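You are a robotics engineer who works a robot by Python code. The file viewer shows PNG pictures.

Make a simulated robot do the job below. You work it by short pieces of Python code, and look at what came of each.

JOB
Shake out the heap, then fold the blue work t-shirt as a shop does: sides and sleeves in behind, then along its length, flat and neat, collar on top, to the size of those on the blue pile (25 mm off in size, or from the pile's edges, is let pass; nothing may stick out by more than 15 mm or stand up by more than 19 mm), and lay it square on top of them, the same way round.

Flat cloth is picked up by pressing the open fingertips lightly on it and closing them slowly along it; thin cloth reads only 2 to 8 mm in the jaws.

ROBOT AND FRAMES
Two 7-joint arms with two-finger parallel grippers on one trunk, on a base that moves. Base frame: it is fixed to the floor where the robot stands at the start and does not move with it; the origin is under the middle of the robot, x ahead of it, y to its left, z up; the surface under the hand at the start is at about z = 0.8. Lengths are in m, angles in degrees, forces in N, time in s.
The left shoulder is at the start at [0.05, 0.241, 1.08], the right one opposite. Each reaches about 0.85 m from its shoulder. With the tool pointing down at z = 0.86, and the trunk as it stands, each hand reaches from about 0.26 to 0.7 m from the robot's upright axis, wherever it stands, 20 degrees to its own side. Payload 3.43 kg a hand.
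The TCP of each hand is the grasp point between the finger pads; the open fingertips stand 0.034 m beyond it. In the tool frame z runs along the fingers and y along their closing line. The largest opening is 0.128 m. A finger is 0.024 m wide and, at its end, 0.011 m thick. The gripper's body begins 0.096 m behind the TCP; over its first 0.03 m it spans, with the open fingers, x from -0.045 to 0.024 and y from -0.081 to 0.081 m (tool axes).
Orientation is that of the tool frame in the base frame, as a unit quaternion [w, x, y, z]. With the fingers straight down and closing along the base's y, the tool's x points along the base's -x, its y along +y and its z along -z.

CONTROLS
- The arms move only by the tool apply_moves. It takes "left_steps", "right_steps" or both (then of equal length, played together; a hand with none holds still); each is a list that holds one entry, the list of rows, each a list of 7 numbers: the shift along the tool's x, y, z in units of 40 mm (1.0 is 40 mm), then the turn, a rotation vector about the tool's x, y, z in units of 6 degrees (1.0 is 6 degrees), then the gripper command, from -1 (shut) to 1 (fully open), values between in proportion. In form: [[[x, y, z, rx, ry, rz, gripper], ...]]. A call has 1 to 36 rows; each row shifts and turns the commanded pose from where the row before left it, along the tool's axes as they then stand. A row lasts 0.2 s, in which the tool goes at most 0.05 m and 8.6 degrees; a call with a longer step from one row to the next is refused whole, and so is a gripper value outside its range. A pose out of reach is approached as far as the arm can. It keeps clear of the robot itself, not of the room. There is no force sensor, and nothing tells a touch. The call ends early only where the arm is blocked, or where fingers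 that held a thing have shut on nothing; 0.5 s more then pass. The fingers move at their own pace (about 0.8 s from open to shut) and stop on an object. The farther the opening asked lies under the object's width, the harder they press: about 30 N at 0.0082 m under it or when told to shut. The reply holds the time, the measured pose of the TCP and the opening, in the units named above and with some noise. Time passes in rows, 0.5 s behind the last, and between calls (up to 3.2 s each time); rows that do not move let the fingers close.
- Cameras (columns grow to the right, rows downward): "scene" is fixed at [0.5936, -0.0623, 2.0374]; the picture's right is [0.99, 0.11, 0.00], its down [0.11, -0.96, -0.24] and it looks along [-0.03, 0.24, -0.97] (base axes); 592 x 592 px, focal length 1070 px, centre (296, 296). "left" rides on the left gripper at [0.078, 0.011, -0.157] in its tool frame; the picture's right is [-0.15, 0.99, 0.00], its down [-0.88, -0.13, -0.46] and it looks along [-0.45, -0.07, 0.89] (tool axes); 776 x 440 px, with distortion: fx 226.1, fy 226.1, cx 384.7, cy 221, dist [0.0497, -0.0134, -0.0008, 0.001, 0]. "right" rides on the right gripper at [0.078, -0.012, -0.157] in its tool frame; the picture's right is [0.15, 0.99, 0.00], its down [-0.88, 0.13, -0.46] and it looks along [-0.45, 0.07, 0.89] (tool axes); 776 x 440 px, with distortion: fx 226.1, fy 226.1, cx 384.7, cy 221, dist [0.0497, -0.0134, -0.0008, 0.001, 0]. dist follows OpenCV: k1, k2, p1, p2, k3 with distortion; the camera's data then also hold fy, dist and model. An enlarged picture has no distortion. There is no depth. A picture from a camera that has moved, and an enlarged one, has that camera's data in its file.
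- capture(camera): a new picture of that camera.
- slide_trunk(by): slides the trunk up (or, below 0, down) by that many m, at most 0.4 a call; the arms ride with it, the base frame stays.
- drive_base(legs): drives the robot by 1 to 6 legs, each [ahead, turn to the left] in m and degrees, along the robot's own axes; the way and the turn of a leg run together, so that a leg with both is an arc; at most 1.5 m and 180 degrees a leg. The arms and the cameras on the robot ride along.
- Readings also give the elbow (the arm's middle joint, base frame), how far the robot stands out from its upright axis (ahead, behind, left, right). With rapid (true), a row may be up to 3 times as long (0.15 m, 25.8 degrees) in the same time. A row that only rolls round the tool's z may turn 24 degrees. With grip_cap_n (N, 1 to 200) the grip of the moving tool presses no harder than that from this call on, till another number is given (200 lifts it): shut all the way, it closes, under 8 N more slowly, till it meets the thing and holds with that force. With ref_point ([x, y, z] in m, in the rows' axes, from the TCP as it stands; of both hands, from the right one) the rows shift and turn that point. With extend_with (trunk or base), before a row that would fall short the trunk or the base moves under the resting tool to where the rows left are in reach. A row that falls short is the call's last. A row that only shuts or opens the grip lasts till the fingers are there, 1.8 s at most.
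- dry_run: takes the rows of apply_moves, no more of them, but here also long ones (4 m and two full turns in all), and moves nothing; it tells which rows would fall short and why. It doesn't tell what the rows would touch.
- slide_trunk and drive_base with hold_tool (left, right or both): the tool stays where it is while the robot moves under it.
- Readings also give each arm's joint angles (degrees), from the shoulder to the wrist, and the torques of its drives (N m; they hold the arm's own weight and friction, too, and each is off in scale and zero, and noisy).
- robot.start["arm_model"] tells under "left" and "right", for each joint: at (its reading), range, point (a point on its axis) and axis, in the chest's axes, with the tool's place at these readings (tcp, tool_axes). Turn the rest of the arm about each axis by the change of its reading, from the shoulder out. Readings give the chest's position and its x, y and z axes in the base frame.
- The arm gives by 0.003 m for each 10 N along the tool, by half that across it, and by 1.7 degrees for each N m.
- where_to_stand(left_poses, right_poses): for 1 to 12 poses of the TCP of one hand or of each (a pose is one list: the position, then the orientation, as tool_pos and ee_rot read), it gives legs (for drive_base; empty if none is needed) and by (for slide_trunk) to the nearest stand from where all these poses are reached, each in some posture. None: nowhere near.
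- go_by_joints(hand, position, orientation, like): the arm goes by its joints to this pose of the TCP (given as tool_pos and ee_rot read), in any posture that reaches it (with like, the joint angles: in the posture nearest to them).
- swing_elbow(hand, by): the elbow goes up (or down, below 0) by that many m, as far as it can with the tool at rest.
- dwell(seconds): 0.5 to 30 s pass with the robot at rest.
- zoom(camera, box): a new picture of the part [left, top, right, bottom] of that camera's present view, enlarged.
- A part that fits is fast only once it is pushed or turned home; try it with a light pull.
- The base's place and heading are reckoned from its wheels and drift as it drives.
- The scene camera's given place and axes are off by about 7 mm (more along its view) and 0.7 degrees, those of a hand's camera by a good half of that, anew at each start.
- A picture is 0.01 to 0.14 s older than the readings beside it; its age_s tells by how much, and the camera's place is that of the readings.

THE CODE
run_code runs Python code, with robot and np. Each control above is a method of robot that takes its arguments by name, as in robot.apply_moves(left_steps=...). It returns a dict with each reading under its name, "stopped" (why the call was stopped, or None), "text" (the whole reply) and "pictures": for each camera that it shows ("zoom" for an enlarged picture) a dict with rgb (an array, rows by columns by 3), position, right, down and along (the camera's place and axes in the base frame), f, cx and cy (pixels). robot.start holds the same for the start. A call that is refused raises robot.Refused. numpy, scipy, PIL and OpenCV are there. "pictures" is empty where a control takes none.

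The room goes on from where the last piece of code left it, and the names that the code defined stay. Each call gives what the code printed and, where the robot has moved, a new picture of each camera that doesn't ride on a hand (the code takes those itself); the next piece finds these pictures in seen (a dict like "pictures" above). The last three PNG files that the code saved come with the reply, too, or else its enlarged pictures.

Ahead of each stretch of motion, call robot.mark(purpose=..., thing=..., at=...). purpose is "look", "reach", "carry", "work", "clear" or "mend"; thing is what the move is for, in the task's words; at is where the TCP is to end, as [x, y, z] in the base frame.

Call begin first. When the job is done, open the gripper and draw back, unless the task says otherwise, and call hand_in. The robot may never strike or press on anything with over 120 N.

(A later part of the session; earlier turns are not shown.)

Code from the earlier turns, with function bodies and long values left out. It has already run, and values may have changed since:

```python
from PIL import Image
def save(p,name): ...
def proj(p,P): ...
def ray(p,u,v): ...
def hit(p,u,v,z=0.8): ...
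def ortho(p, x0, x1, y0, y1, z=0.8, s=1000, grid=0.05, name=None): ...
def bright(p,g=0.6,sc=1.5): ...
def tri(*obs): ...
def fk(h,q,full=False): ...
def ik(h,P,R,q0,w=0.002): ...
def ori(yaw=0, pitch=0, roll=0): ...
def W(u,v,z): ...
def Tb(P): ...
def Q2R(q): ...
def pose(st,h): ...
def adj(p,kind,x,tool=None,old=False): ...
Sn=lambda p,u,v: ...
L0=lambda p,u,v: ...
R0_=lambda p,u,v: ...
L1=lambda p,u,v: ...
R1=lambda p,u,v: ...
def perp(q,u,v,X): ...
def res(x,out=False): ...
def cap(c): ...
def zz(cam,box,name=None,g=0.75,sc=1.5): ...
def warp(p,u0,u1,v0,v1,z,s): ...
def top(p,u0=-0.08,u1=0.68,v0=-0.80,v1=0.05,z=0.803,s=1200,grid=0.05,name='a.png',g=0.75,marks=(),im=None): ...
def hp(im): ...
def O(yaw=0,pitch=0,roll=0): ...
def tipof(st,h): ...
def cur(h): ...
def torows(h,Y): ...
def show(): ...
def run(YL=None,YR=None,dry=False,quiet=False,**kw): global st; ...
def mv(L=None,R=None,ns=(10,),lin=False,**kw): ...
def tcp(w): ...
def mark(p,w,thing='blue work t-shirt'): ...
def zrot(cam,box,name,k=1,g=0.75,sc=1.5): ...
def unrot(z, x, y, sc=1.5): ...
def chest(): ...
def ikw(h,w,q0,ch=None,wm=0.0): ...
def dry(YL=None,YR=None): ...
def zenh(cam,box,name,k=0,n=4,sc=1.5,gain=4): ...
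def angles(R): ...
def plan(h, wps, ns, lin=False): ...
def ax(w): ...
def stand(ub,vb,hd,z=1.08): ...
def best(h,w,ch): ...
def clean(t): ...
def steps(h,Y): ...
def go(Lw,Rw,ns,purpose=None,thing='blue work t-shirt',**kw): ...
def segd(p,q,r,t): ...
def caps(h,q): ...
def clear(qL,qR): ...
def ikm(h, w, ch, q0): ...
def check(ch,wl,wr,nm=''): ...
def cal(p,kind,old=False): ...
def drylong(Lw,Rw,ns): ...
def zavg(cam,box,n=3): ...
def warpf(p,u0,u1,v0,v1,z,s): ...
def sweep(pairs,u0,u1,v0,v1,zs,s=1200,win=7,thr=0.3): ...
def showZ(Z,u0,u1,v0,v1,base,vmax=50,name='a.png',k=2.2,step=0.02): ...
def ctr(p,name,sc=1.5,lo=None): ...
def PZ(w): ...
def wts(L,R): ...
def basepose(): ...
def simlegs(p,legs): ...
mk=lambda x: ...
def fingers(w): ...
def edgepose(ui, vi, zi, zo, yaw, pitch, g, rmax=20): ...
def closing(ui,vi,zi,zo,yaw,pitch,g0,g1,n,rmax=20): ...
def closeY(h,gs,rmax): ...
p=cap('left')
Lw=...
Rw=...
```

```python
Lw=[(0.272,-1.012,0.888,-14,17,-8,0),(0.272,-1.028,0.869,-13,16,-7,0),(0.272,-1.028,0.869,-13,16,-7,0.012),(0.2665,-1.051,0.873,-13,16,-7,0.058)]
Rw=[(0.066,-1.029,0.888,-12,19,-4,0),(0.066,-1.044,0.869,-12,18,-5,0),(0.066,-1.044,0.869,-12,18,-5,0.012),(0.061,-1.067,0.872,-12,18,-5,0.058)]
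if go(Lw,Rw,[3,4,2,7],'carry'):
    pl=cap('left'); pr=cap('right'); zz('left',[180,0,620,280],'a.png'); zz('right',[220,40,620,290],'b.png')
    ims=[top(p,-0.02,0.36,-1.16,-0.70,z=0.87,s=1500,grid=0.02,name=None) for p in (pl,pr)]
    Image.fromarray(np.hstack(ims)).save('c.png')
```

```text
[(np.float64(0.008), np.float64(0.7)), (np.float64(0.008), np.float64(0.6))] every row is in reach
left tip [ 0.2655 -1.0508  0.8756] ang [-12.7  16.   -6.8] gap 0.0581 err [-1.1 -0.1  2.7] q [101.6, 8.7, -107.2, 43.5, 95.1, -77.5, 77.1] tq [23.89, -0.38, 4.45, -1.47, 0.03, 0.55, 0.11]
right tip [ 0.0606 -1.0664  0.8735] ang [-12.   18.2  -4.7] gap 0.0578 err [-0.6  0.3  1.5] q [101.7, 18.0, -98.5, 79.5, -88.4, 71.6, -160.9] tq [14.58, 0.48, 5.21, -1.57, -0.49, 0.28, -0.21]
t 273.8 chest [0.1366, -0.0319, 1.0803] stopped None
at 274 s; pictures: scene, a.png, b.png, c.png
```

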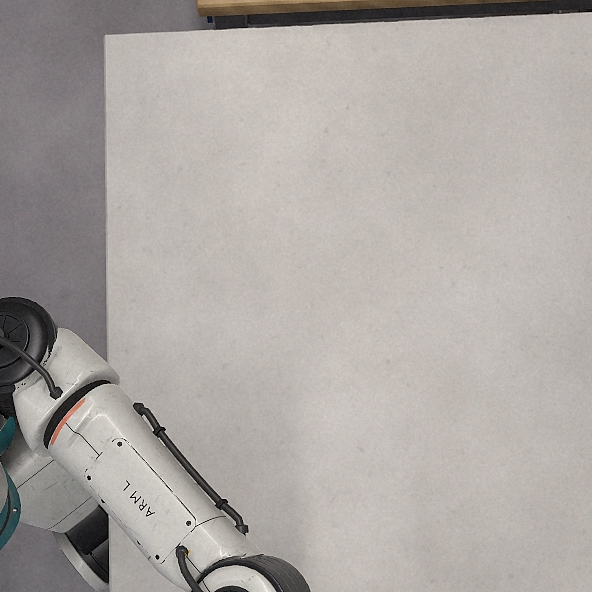

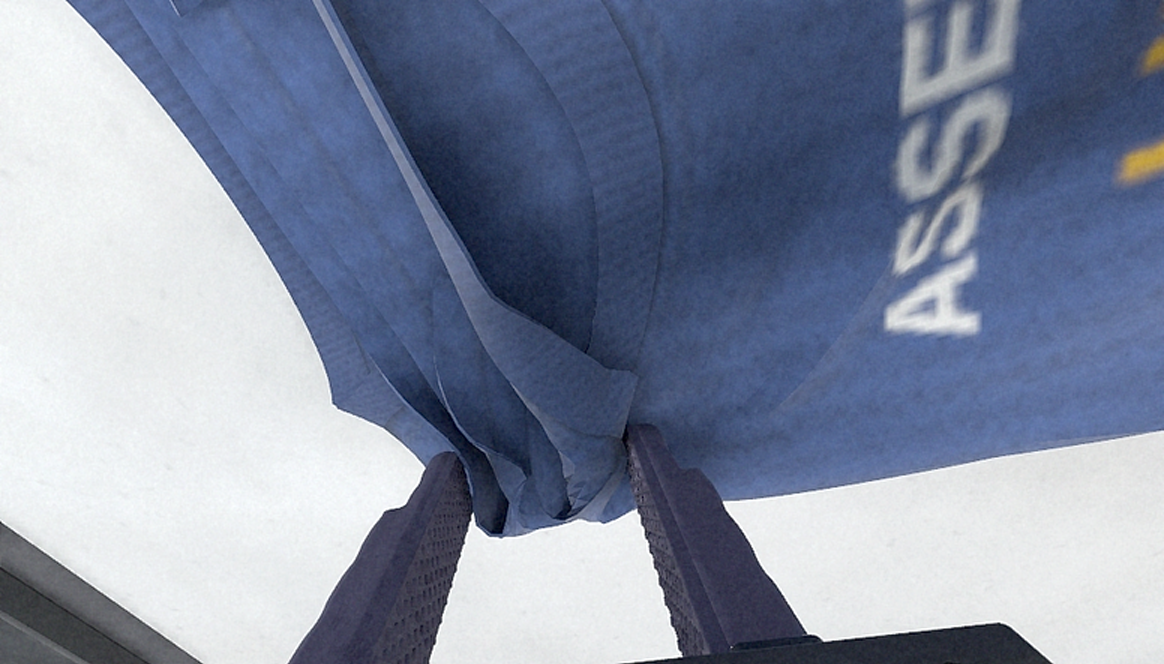

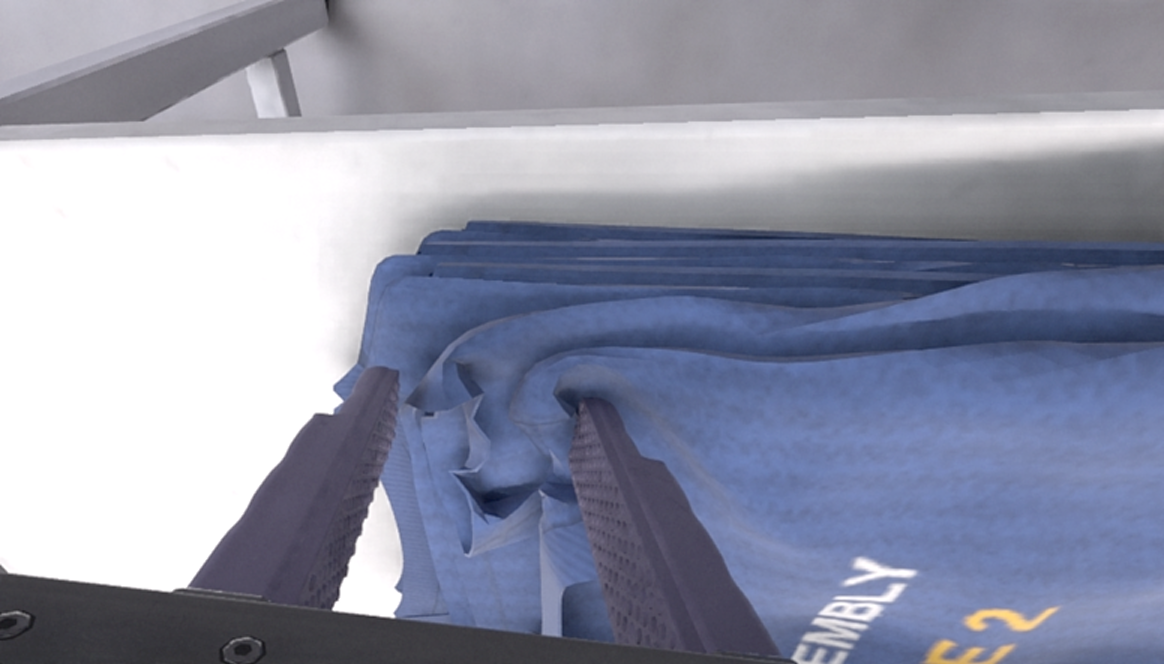

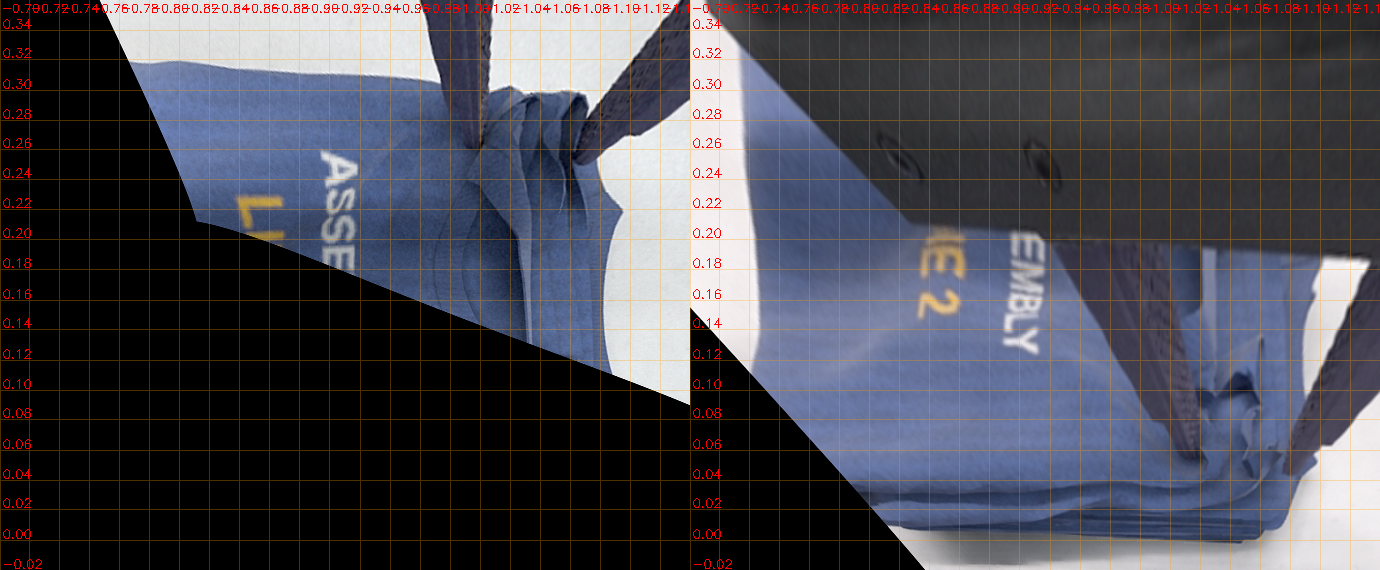

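```python
Lw=[(0.2675,-1.079,0.8742,-15,17,-9,0.058)]
Rw=[(0.060,-1.095,0.8730,-15,18,-8,0.058)]
if go(Lw,Rw,[7],'work'):
    pl=cap('left'); pr=cap('right'); zz('left',[180,0,620,280],'a.png'); zz('right',[220,40,620,290],'b.png')
    ims=[top(p,-0.02,0.36,-1.16,-0.70,z=0.87,s=1500,grid=0.02,name=None) for p in (pl,pr)]
    Image.fromarray(np.hstack(ims)).save('c.png')
```

```text
[(np.float64(0.005), np.float64(0.5)), (np.float64(0.005), np.float64(0.8))] every row is in reach
left tip [ 0.2668 -1.0782  0.8773] ang [-14.7  16.8  -9. ] gap 0.0581 err [-0.8  0.6  3.2] q [99.5, 3.5, -105.4, 33.0, 94.9, -75.8, 70.9] tq [24.46, -0.57, 3.65, -1.9, -0.19, 0.67, 0.04]
right tip [ 0.0597 -1.0923  0.8749] ang [-14.8  18.1  -7.4] gap 0.0581 err [-0.9  2.2  1.9] q [102.1, 17.2, -99.7, 76.4, -90.3, 72.1, -160.5] tq [14.86, 1.7, 4.58, -2.12, -1.06, 0.2, -0.16]
t 276.0 chest [0.1365, -0.0317, 1.0803] stopped None
at 276 s; pictures: scene, a.png, b.png, c.png
```

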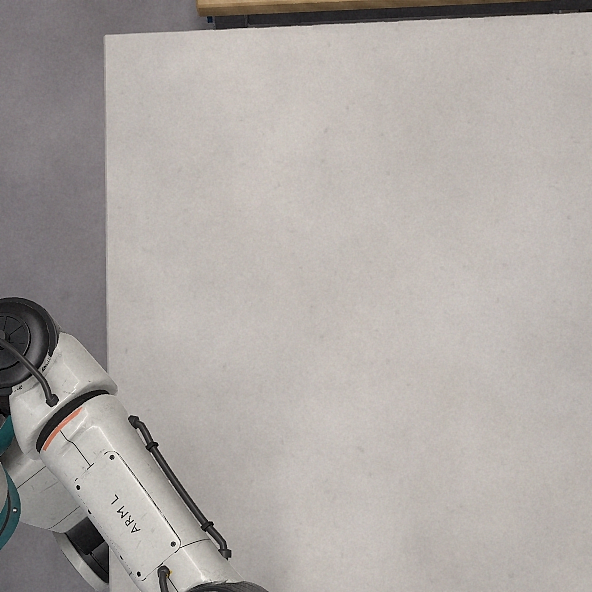

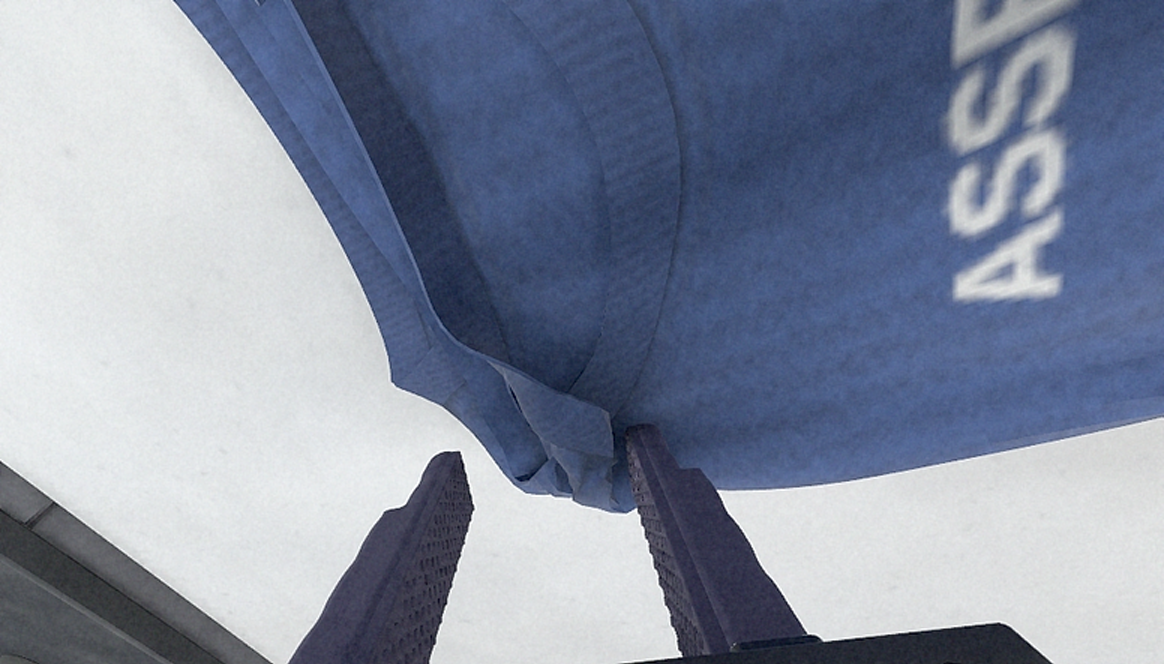

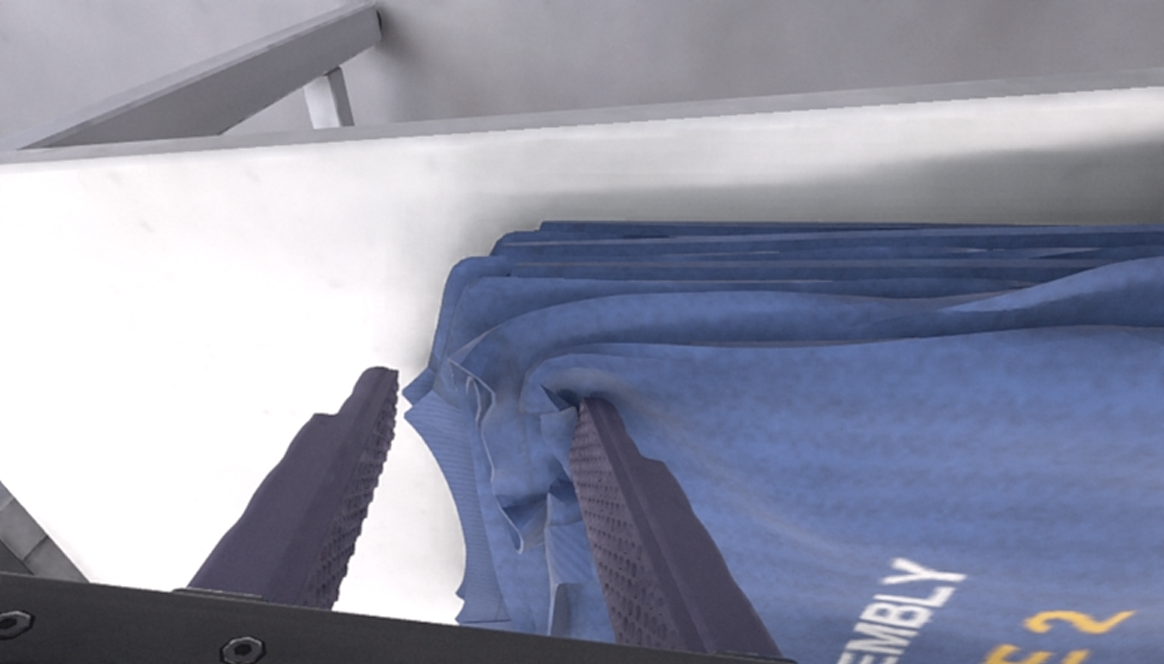

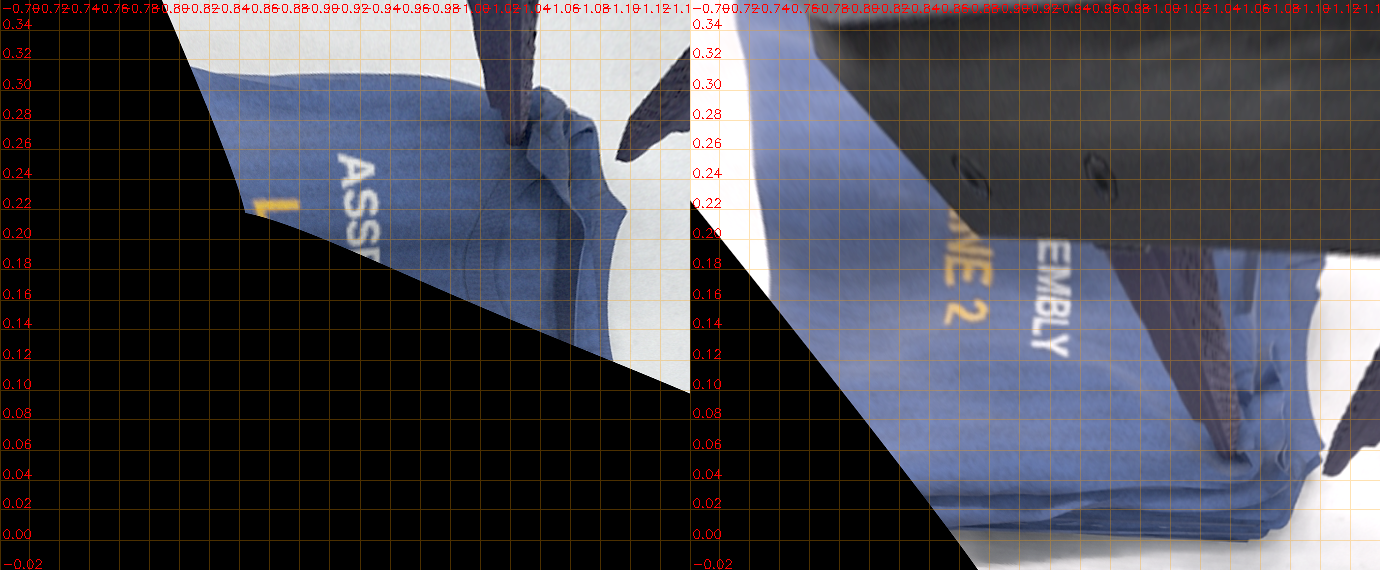

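```python
zz('left',[330,135,450,225],'a.png',g=0.62); zz('right',[330,140,450,265],'b.png',g=0.7); save(cap('right'),'c.png')
```

```text
at 276 s; pictures: a.png, b.png, c.png
```

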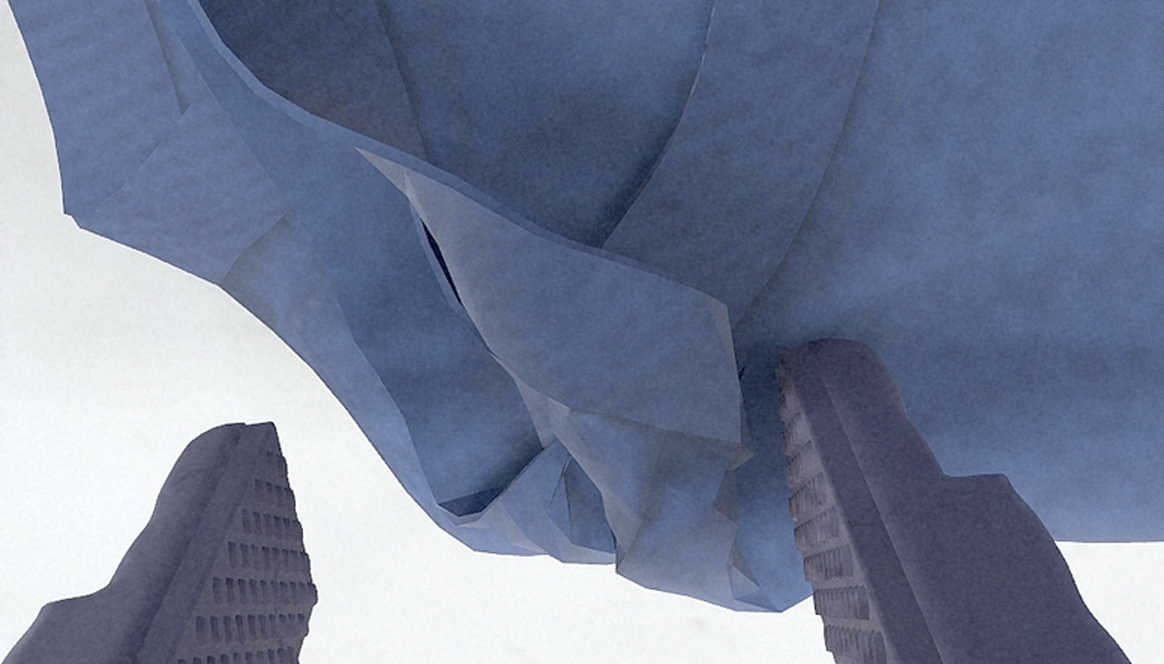

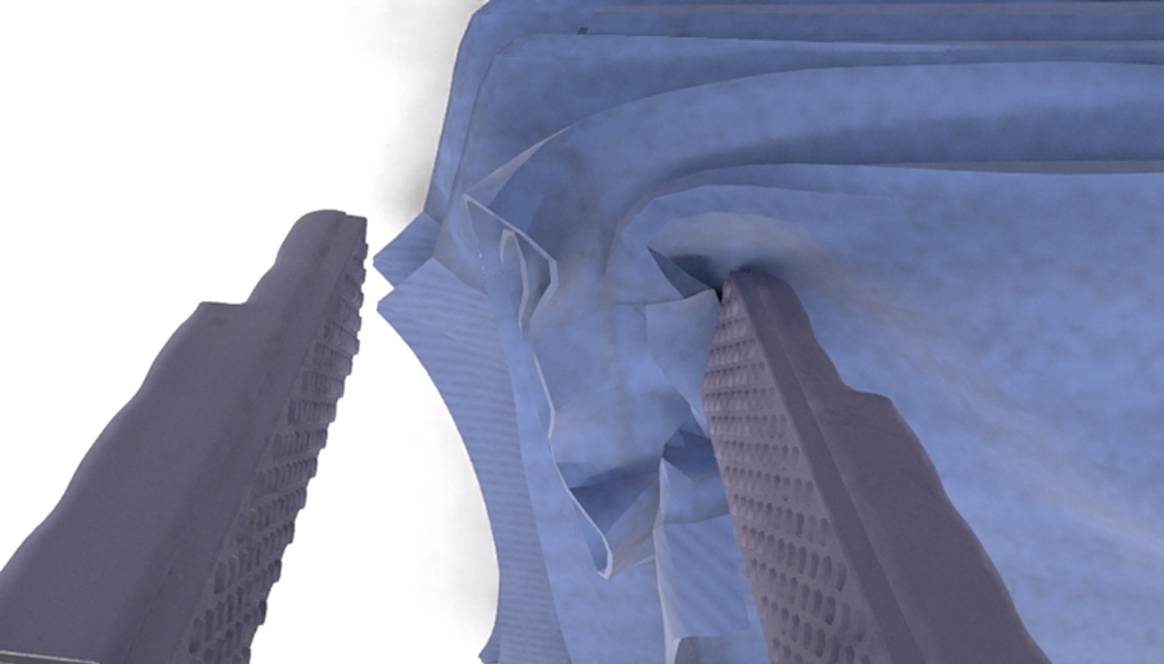

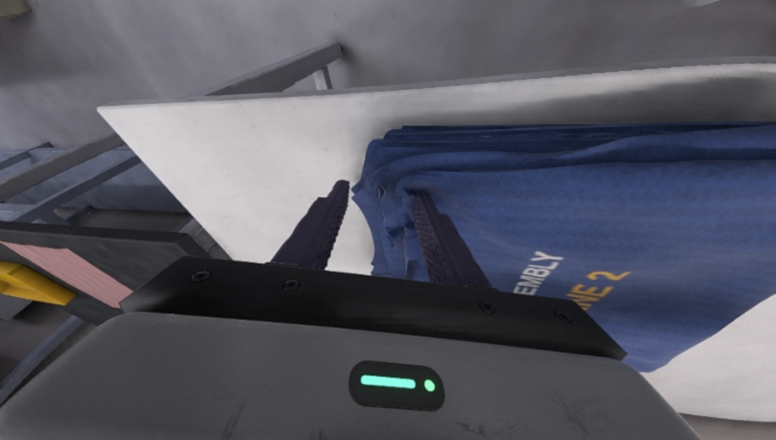

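```python
Lw=[(0.2645,-1.083,0.8815,-16,17,-10,0.058),(0.261,-1.115,0.8805,-19,18,-13,0.058)]
Rw=[(0.061,-1.097,0.8805,-16,18,-8,0.058),(0.061,-1.127,0.879,-18,18,-11,0.058)]
if go(Lw,Rw,[2,6],'work'):
    pl=cap('left'); pr=cap('right'); zz('left',[300,80,560,260],'a.png',g=0.65); zz('right',[320,100,580,280],'b.png')
    ims=[top(p,-0.02,0.36,-1.16,-0.70,z=0.87,s=1500,grid=0.02,name=None) for p in (pl,pr)]
    Image.fromarray(np.hstack(ims)).save('c.png')
```

```text
[(np.float64(0.007), np.float64(0.9)), (np.float64(0.007), np.float64(0.8))] every row is in reach
left tip [ 0.26   -1.1153  0.8824] ang [-18.9  17.6 -12.9] gap 0.0581 err [-0.8 -0.6  2. ] q [96.8, -4.8, -101.8, 16.3, 95.7, -72.9, 59.5] tq [25.27, 0.09, 1.99, -1.3, -0.14, 0.53, 0.08]
right tip [ 0.0604 -1.1267  0.8788] ang [-17.8  18.2 -11. ] gap 0.0578 err [-0.8  0.1 -0.2] q [102.5, 15.3, -101.0, 71.1, -92.2, 73.0, -161.4] tq [16.34, 0.55, 6.01, -1.51, -0.4, -0.16, -0.14]
t 278.5 chest [0.1368, -0.0325, 1.0802] stopped None
at 278 s; pictures: scene, a.png, b.png, c.png
```

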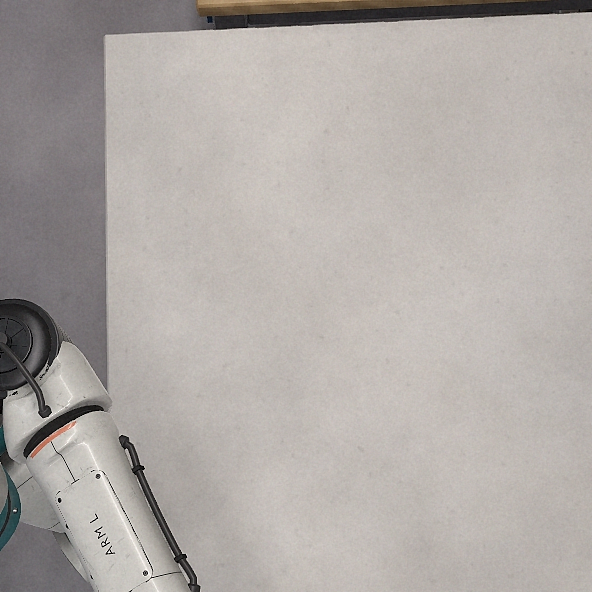

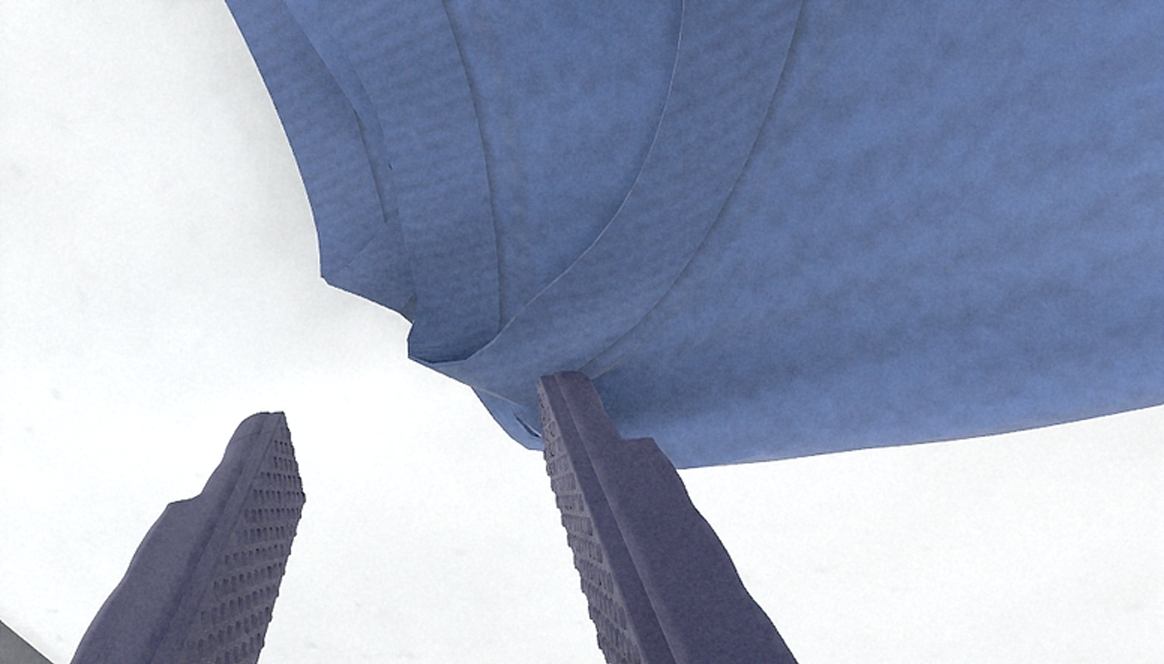

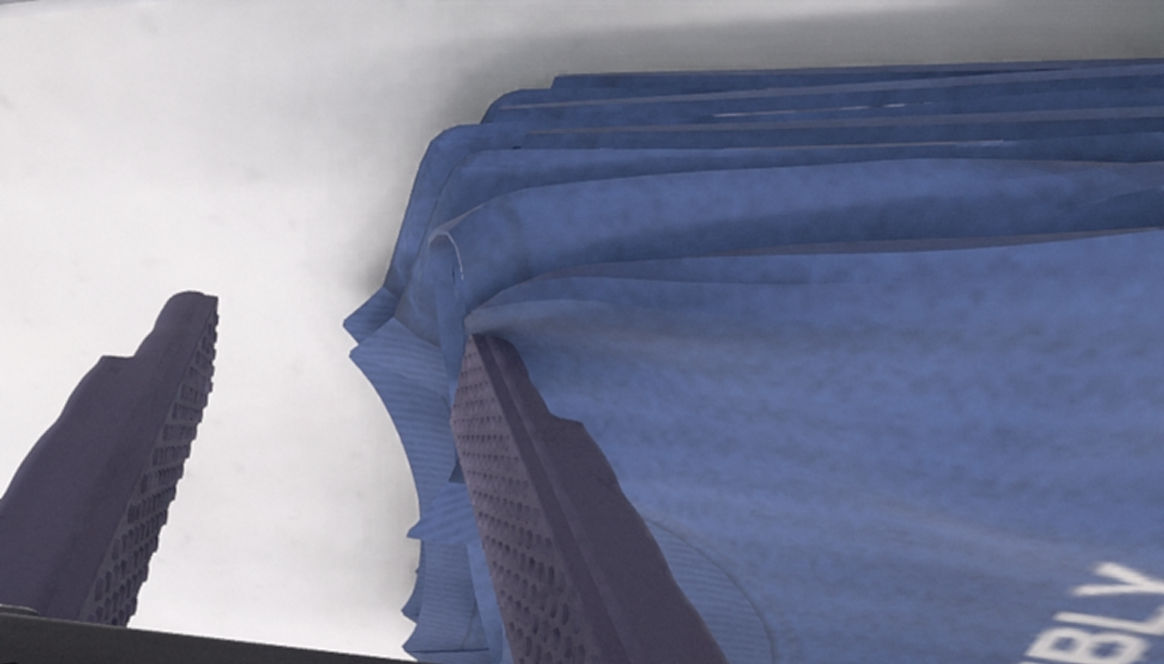

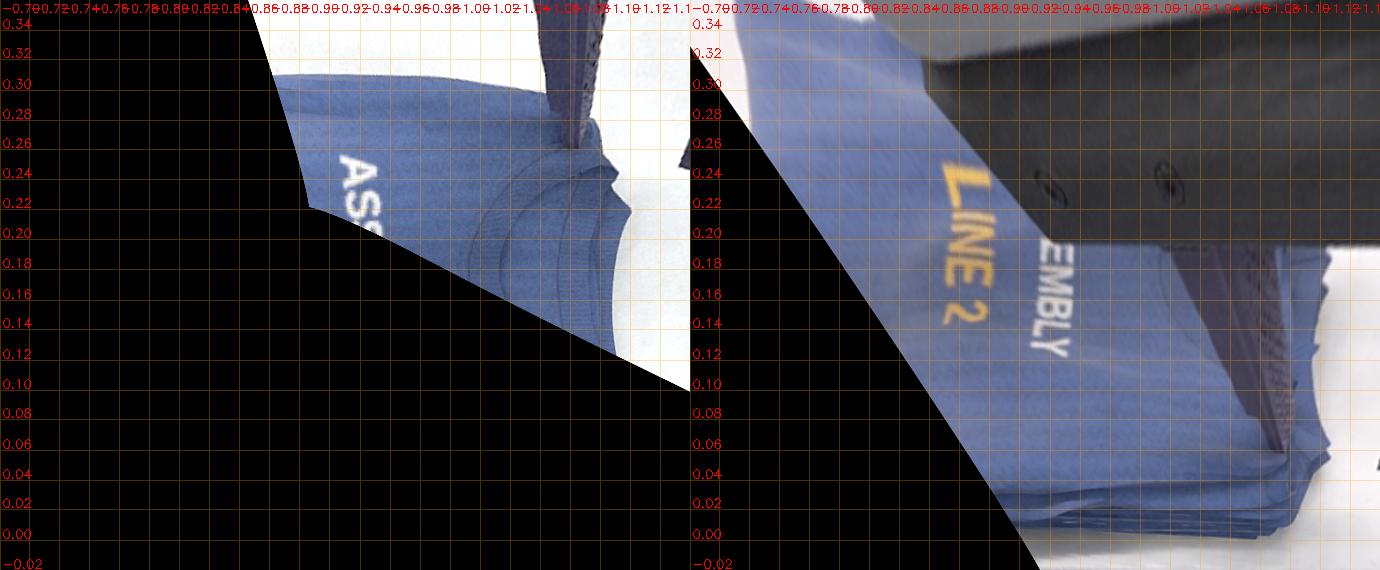

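```python
Lw=[(0.261,-1.113,0.8715,-20,19,-14,0.058),(0.261,-1.133,0.8705,-22,21,-15,0.058)]
Rw=[(0.061,-1.125,0.8705,-18,18,-11,0.058),(0.059,-1.141,0.8695,-19,18,-12,0.058)]
if go(Lw,Rw,[3,6],'work'):
    pl=cap('left'); pr=cap('right'); zz('left',[300,80,560,260],'a.png',g=0.65); zz('right',[320,100,580,280],'b.png')
    ims=[top(p,-0.02,0.36,-1.16,-0.70,z=0.87,s=1500,grid=0.02,name=None) for p in (pl,pr)]
    Image.fromarray(np.hstack(ims)).save('c.png')
```

```text
[(np.float64(0.005), np.float64(0.7)), (np.float64(0.004), np.float64(0.3))] every row is in reach
left tip [ 0.2603 -1.1309  0.8754] ang [-21.9  20.9 -14.7] gap 0.0581 err [-1.   1.8  4.9] q [95.7, -4.1, -101.8, 19.2, 93.5, -68.0, 59.9] tq [22.46, -1.15, 2.73, -1.43, 0.14, 0.84, 0.0]
right tip [ 0.0601 -1.1364  0.8748] ang [-18.6  18.3 -10.9] gap 0.0581 err [-0.   4.1  5.4] q [101.7, 15.1, -101.1, 68.9, -92.3, 72.5, -162.4] tq [12.93, 2.46, 2.85, -2.46, -1.29, 0.49, -0.19]
t 280.7 chest [0.1362, -0.0312, 1.0802] stopped None
at 281 s; pictures: scene, a.png, b.png, c.png
```

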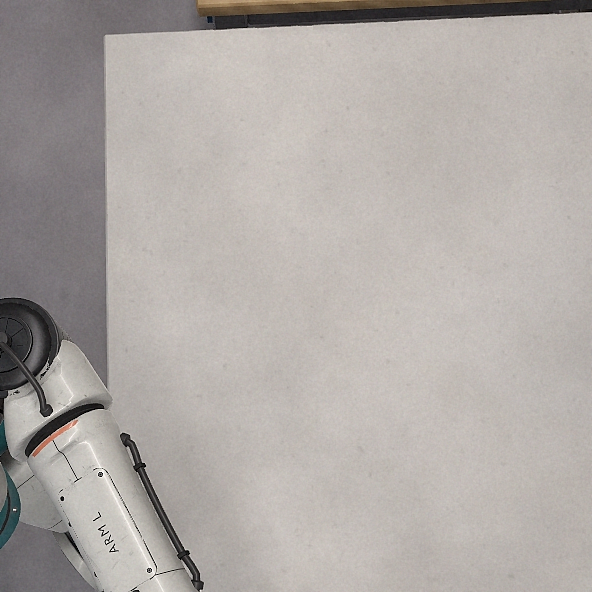

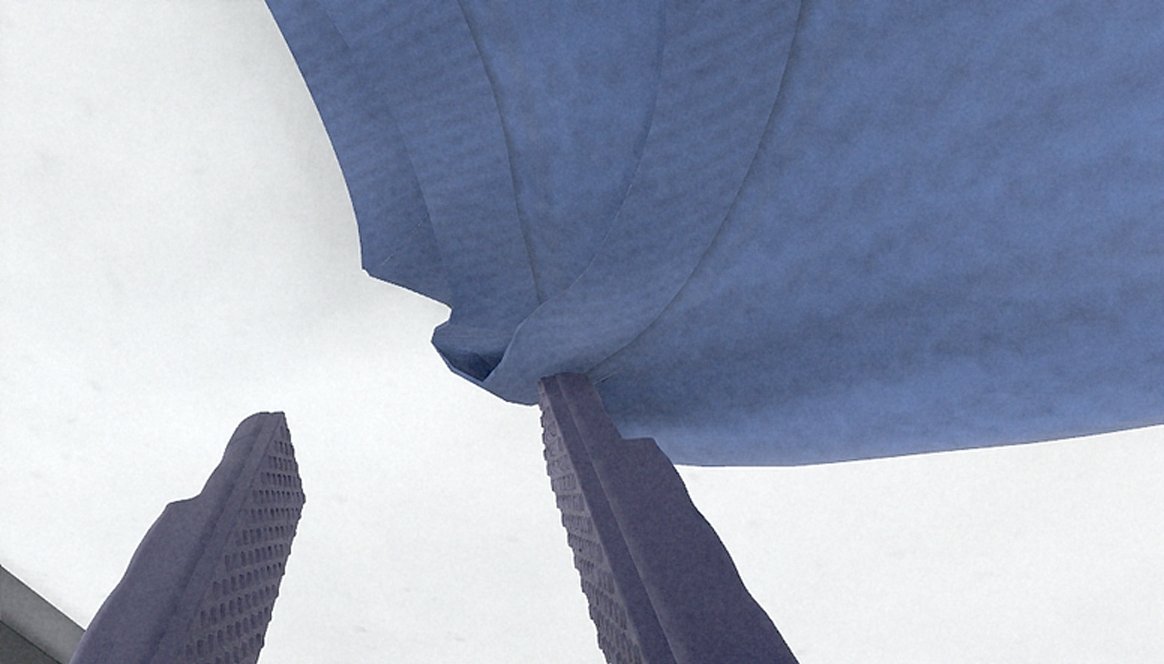

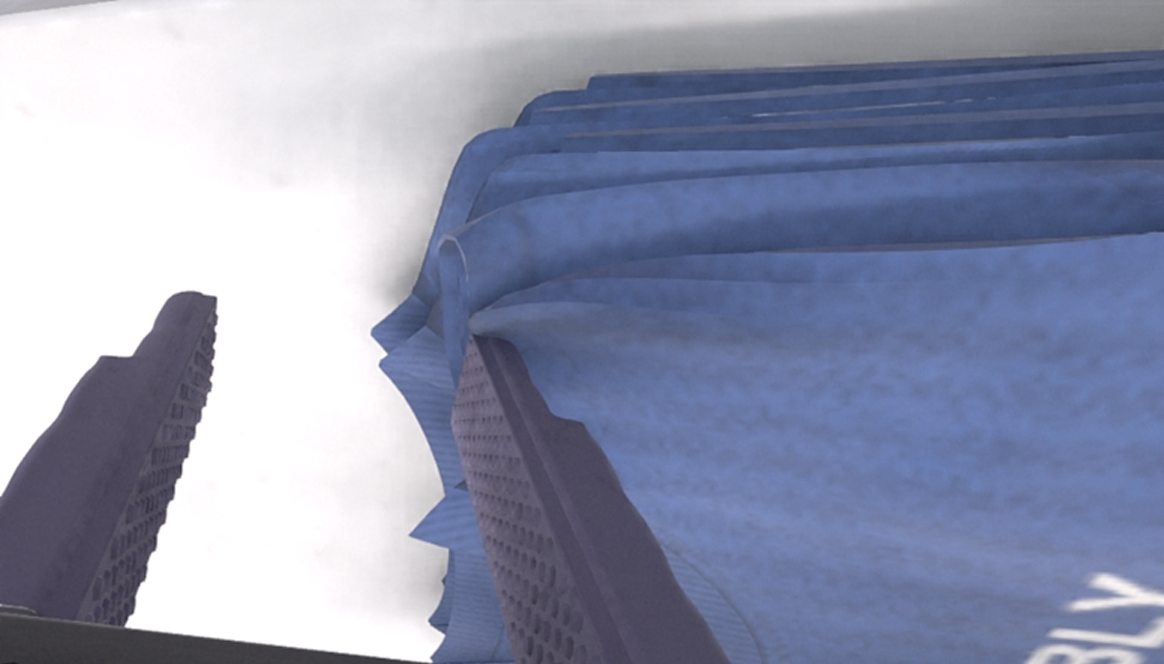

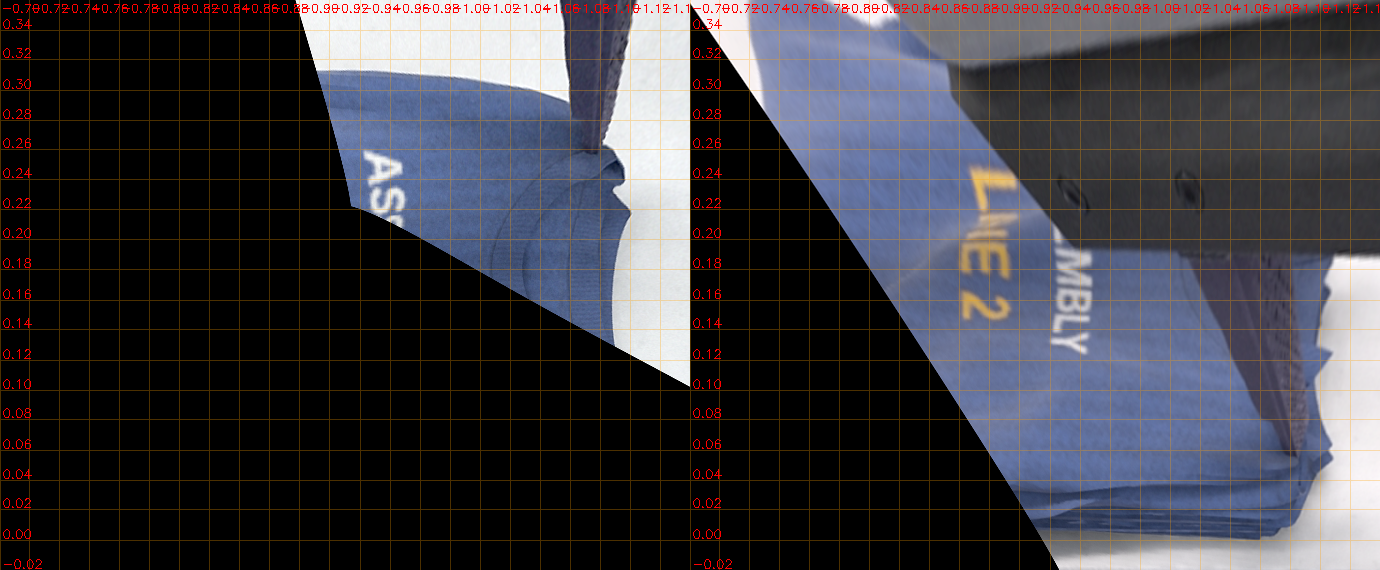

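```python
Lw=[(0.263,-1.125,0.915,-22,21,-14,0.058),(0.335,-0.93,1.01,-14,16,-5,0.10)]
Rw=[(0.061,-1.134,0.915,-18,18,-11,0.058),(0.135,-0.96,1.01,-10,24,0,0.10)]
if go(Lw,Rw,[3,9],'reach'):
    pl=cap('left'); pr=cap('right'); lA=zavg('left',[190,0,590,235],3); rA=zavg('right',[200,10,580,260],3)
    Image.fromarray(bright(lA,0.7,1.5)).save('a.png'); Image.fromarray(bright(rA,0.75,1.5)).save('b.png')
    ims=[top(p,-0.02,0.36,-1.17,-0.71,z=0.872,s=1600,grid=0.02,name=None) for p in (lA,rA)]
    Image.fromarray(np.hstack(ims)).save('c.png')
```

```text
[(np.float64(0.035), np.float64(2.0)), (np.float64(0.032), np.float64(2.4))] every row is in reach
left tip [ 0.3342 -0.9304  1.0114] ang [-14.2  16.   -5.2] gap 0.1 err [-0.7 -0.4  1.3] q [118.2, 29.3, -106.0, 60.7, 98.8, -90.3, 69.8] tq [21.15, -1.55, 5.59, -2.64, -0.24, 0.21, -0.03]
right tip [ 0.1347 -0.9601  1.0103] ang [-10.  24.   0.] gap 0.1 err [-0.3 -0.1  0.3] q [112.2, 4.7, -88.5, 70.8, -79.7, 78.1, -156.2] tq [14.68, 1.94, 6.34, -1.65, -0.21, -0.42, -0.2]
t 283.6 chest [0.1369, -0.0325, 1.0797] stopped None
at 284 s; pictures: scene, a.png, b.png, c.png
```

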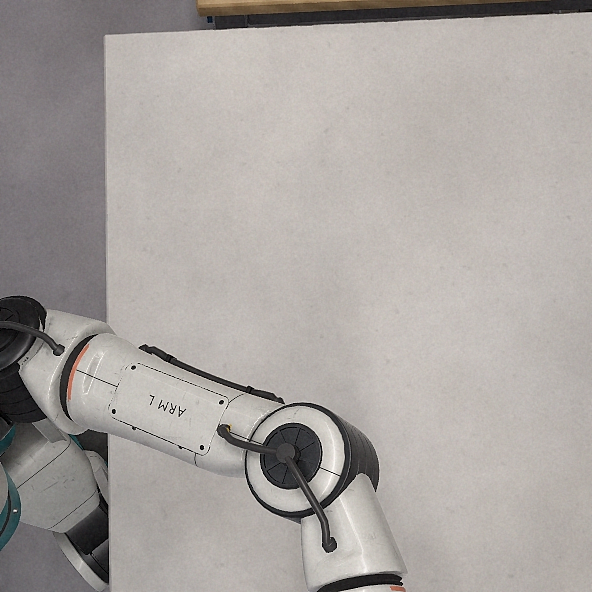

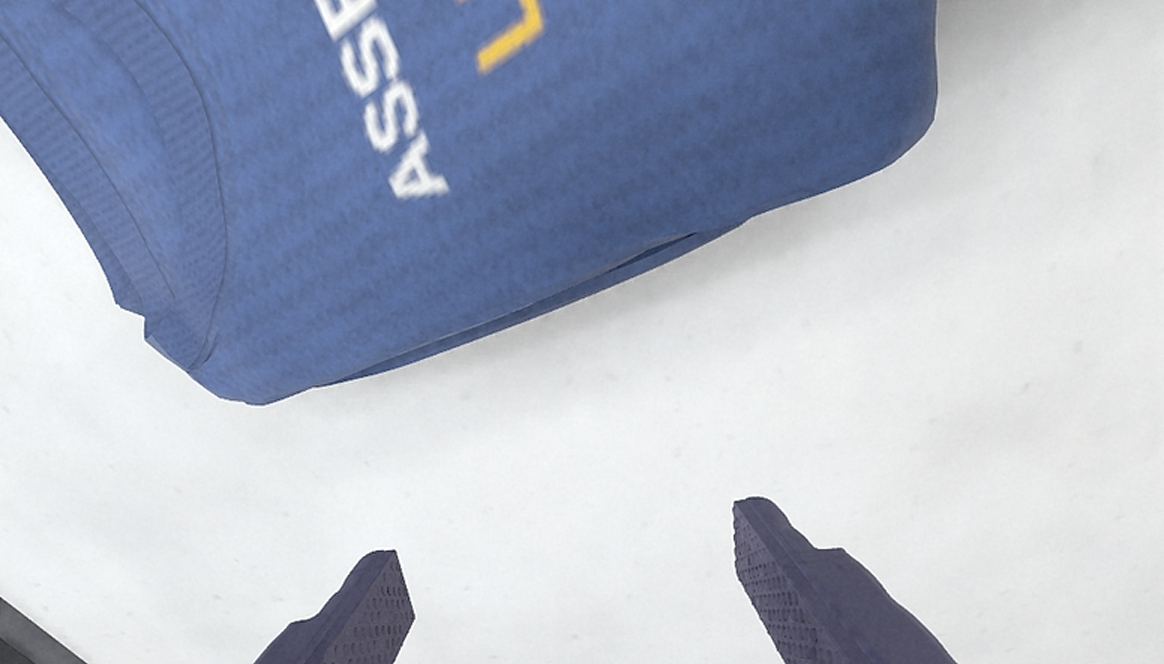

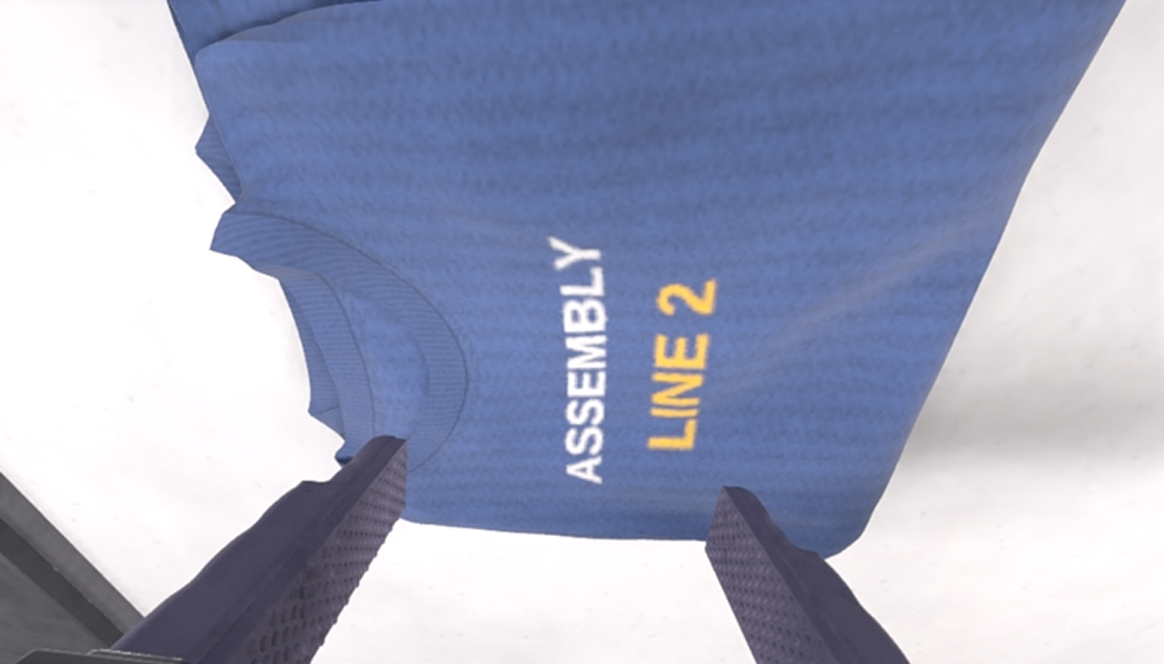

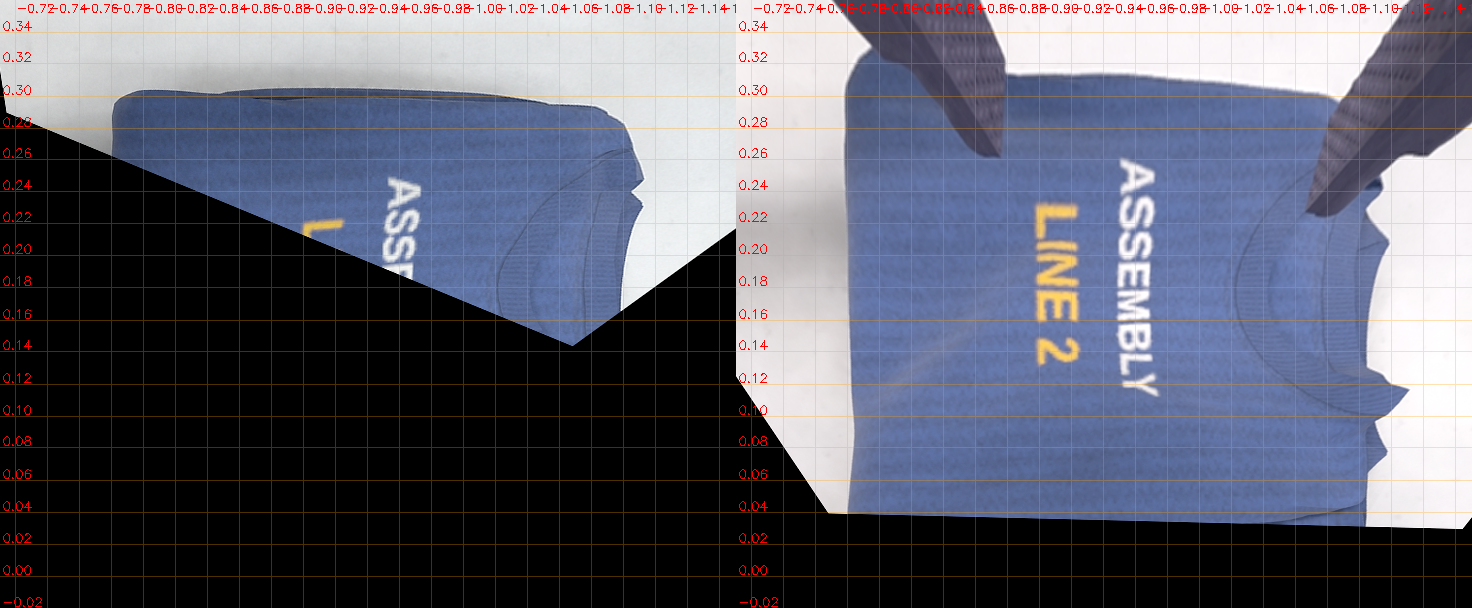

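```python
save(pr,'b.png')
rB=zavg('right',[230,0,600,130],3); lB=zavg('left',[100,0,400,170],3); lC=zavg('left',[300,0,560,150],3); rC=zavg('right',[260,60,540,220],3)
bx=(0.0,0.33,-1.15,-0.76)
Z,Sc=sweep([(lB,rC),(lC,rC),(lA,rA)],*bx,np.arange(0.835,0.915,0.0015),thr=0.42)
showZ(Z,*bx,0.847,vmax=55,name='a.png'); Image.fromarray(bright(rB,0.75,1.5)).save('c.png')
```

```text
at 284 s; pictures: b.png, a.png, c.png
```

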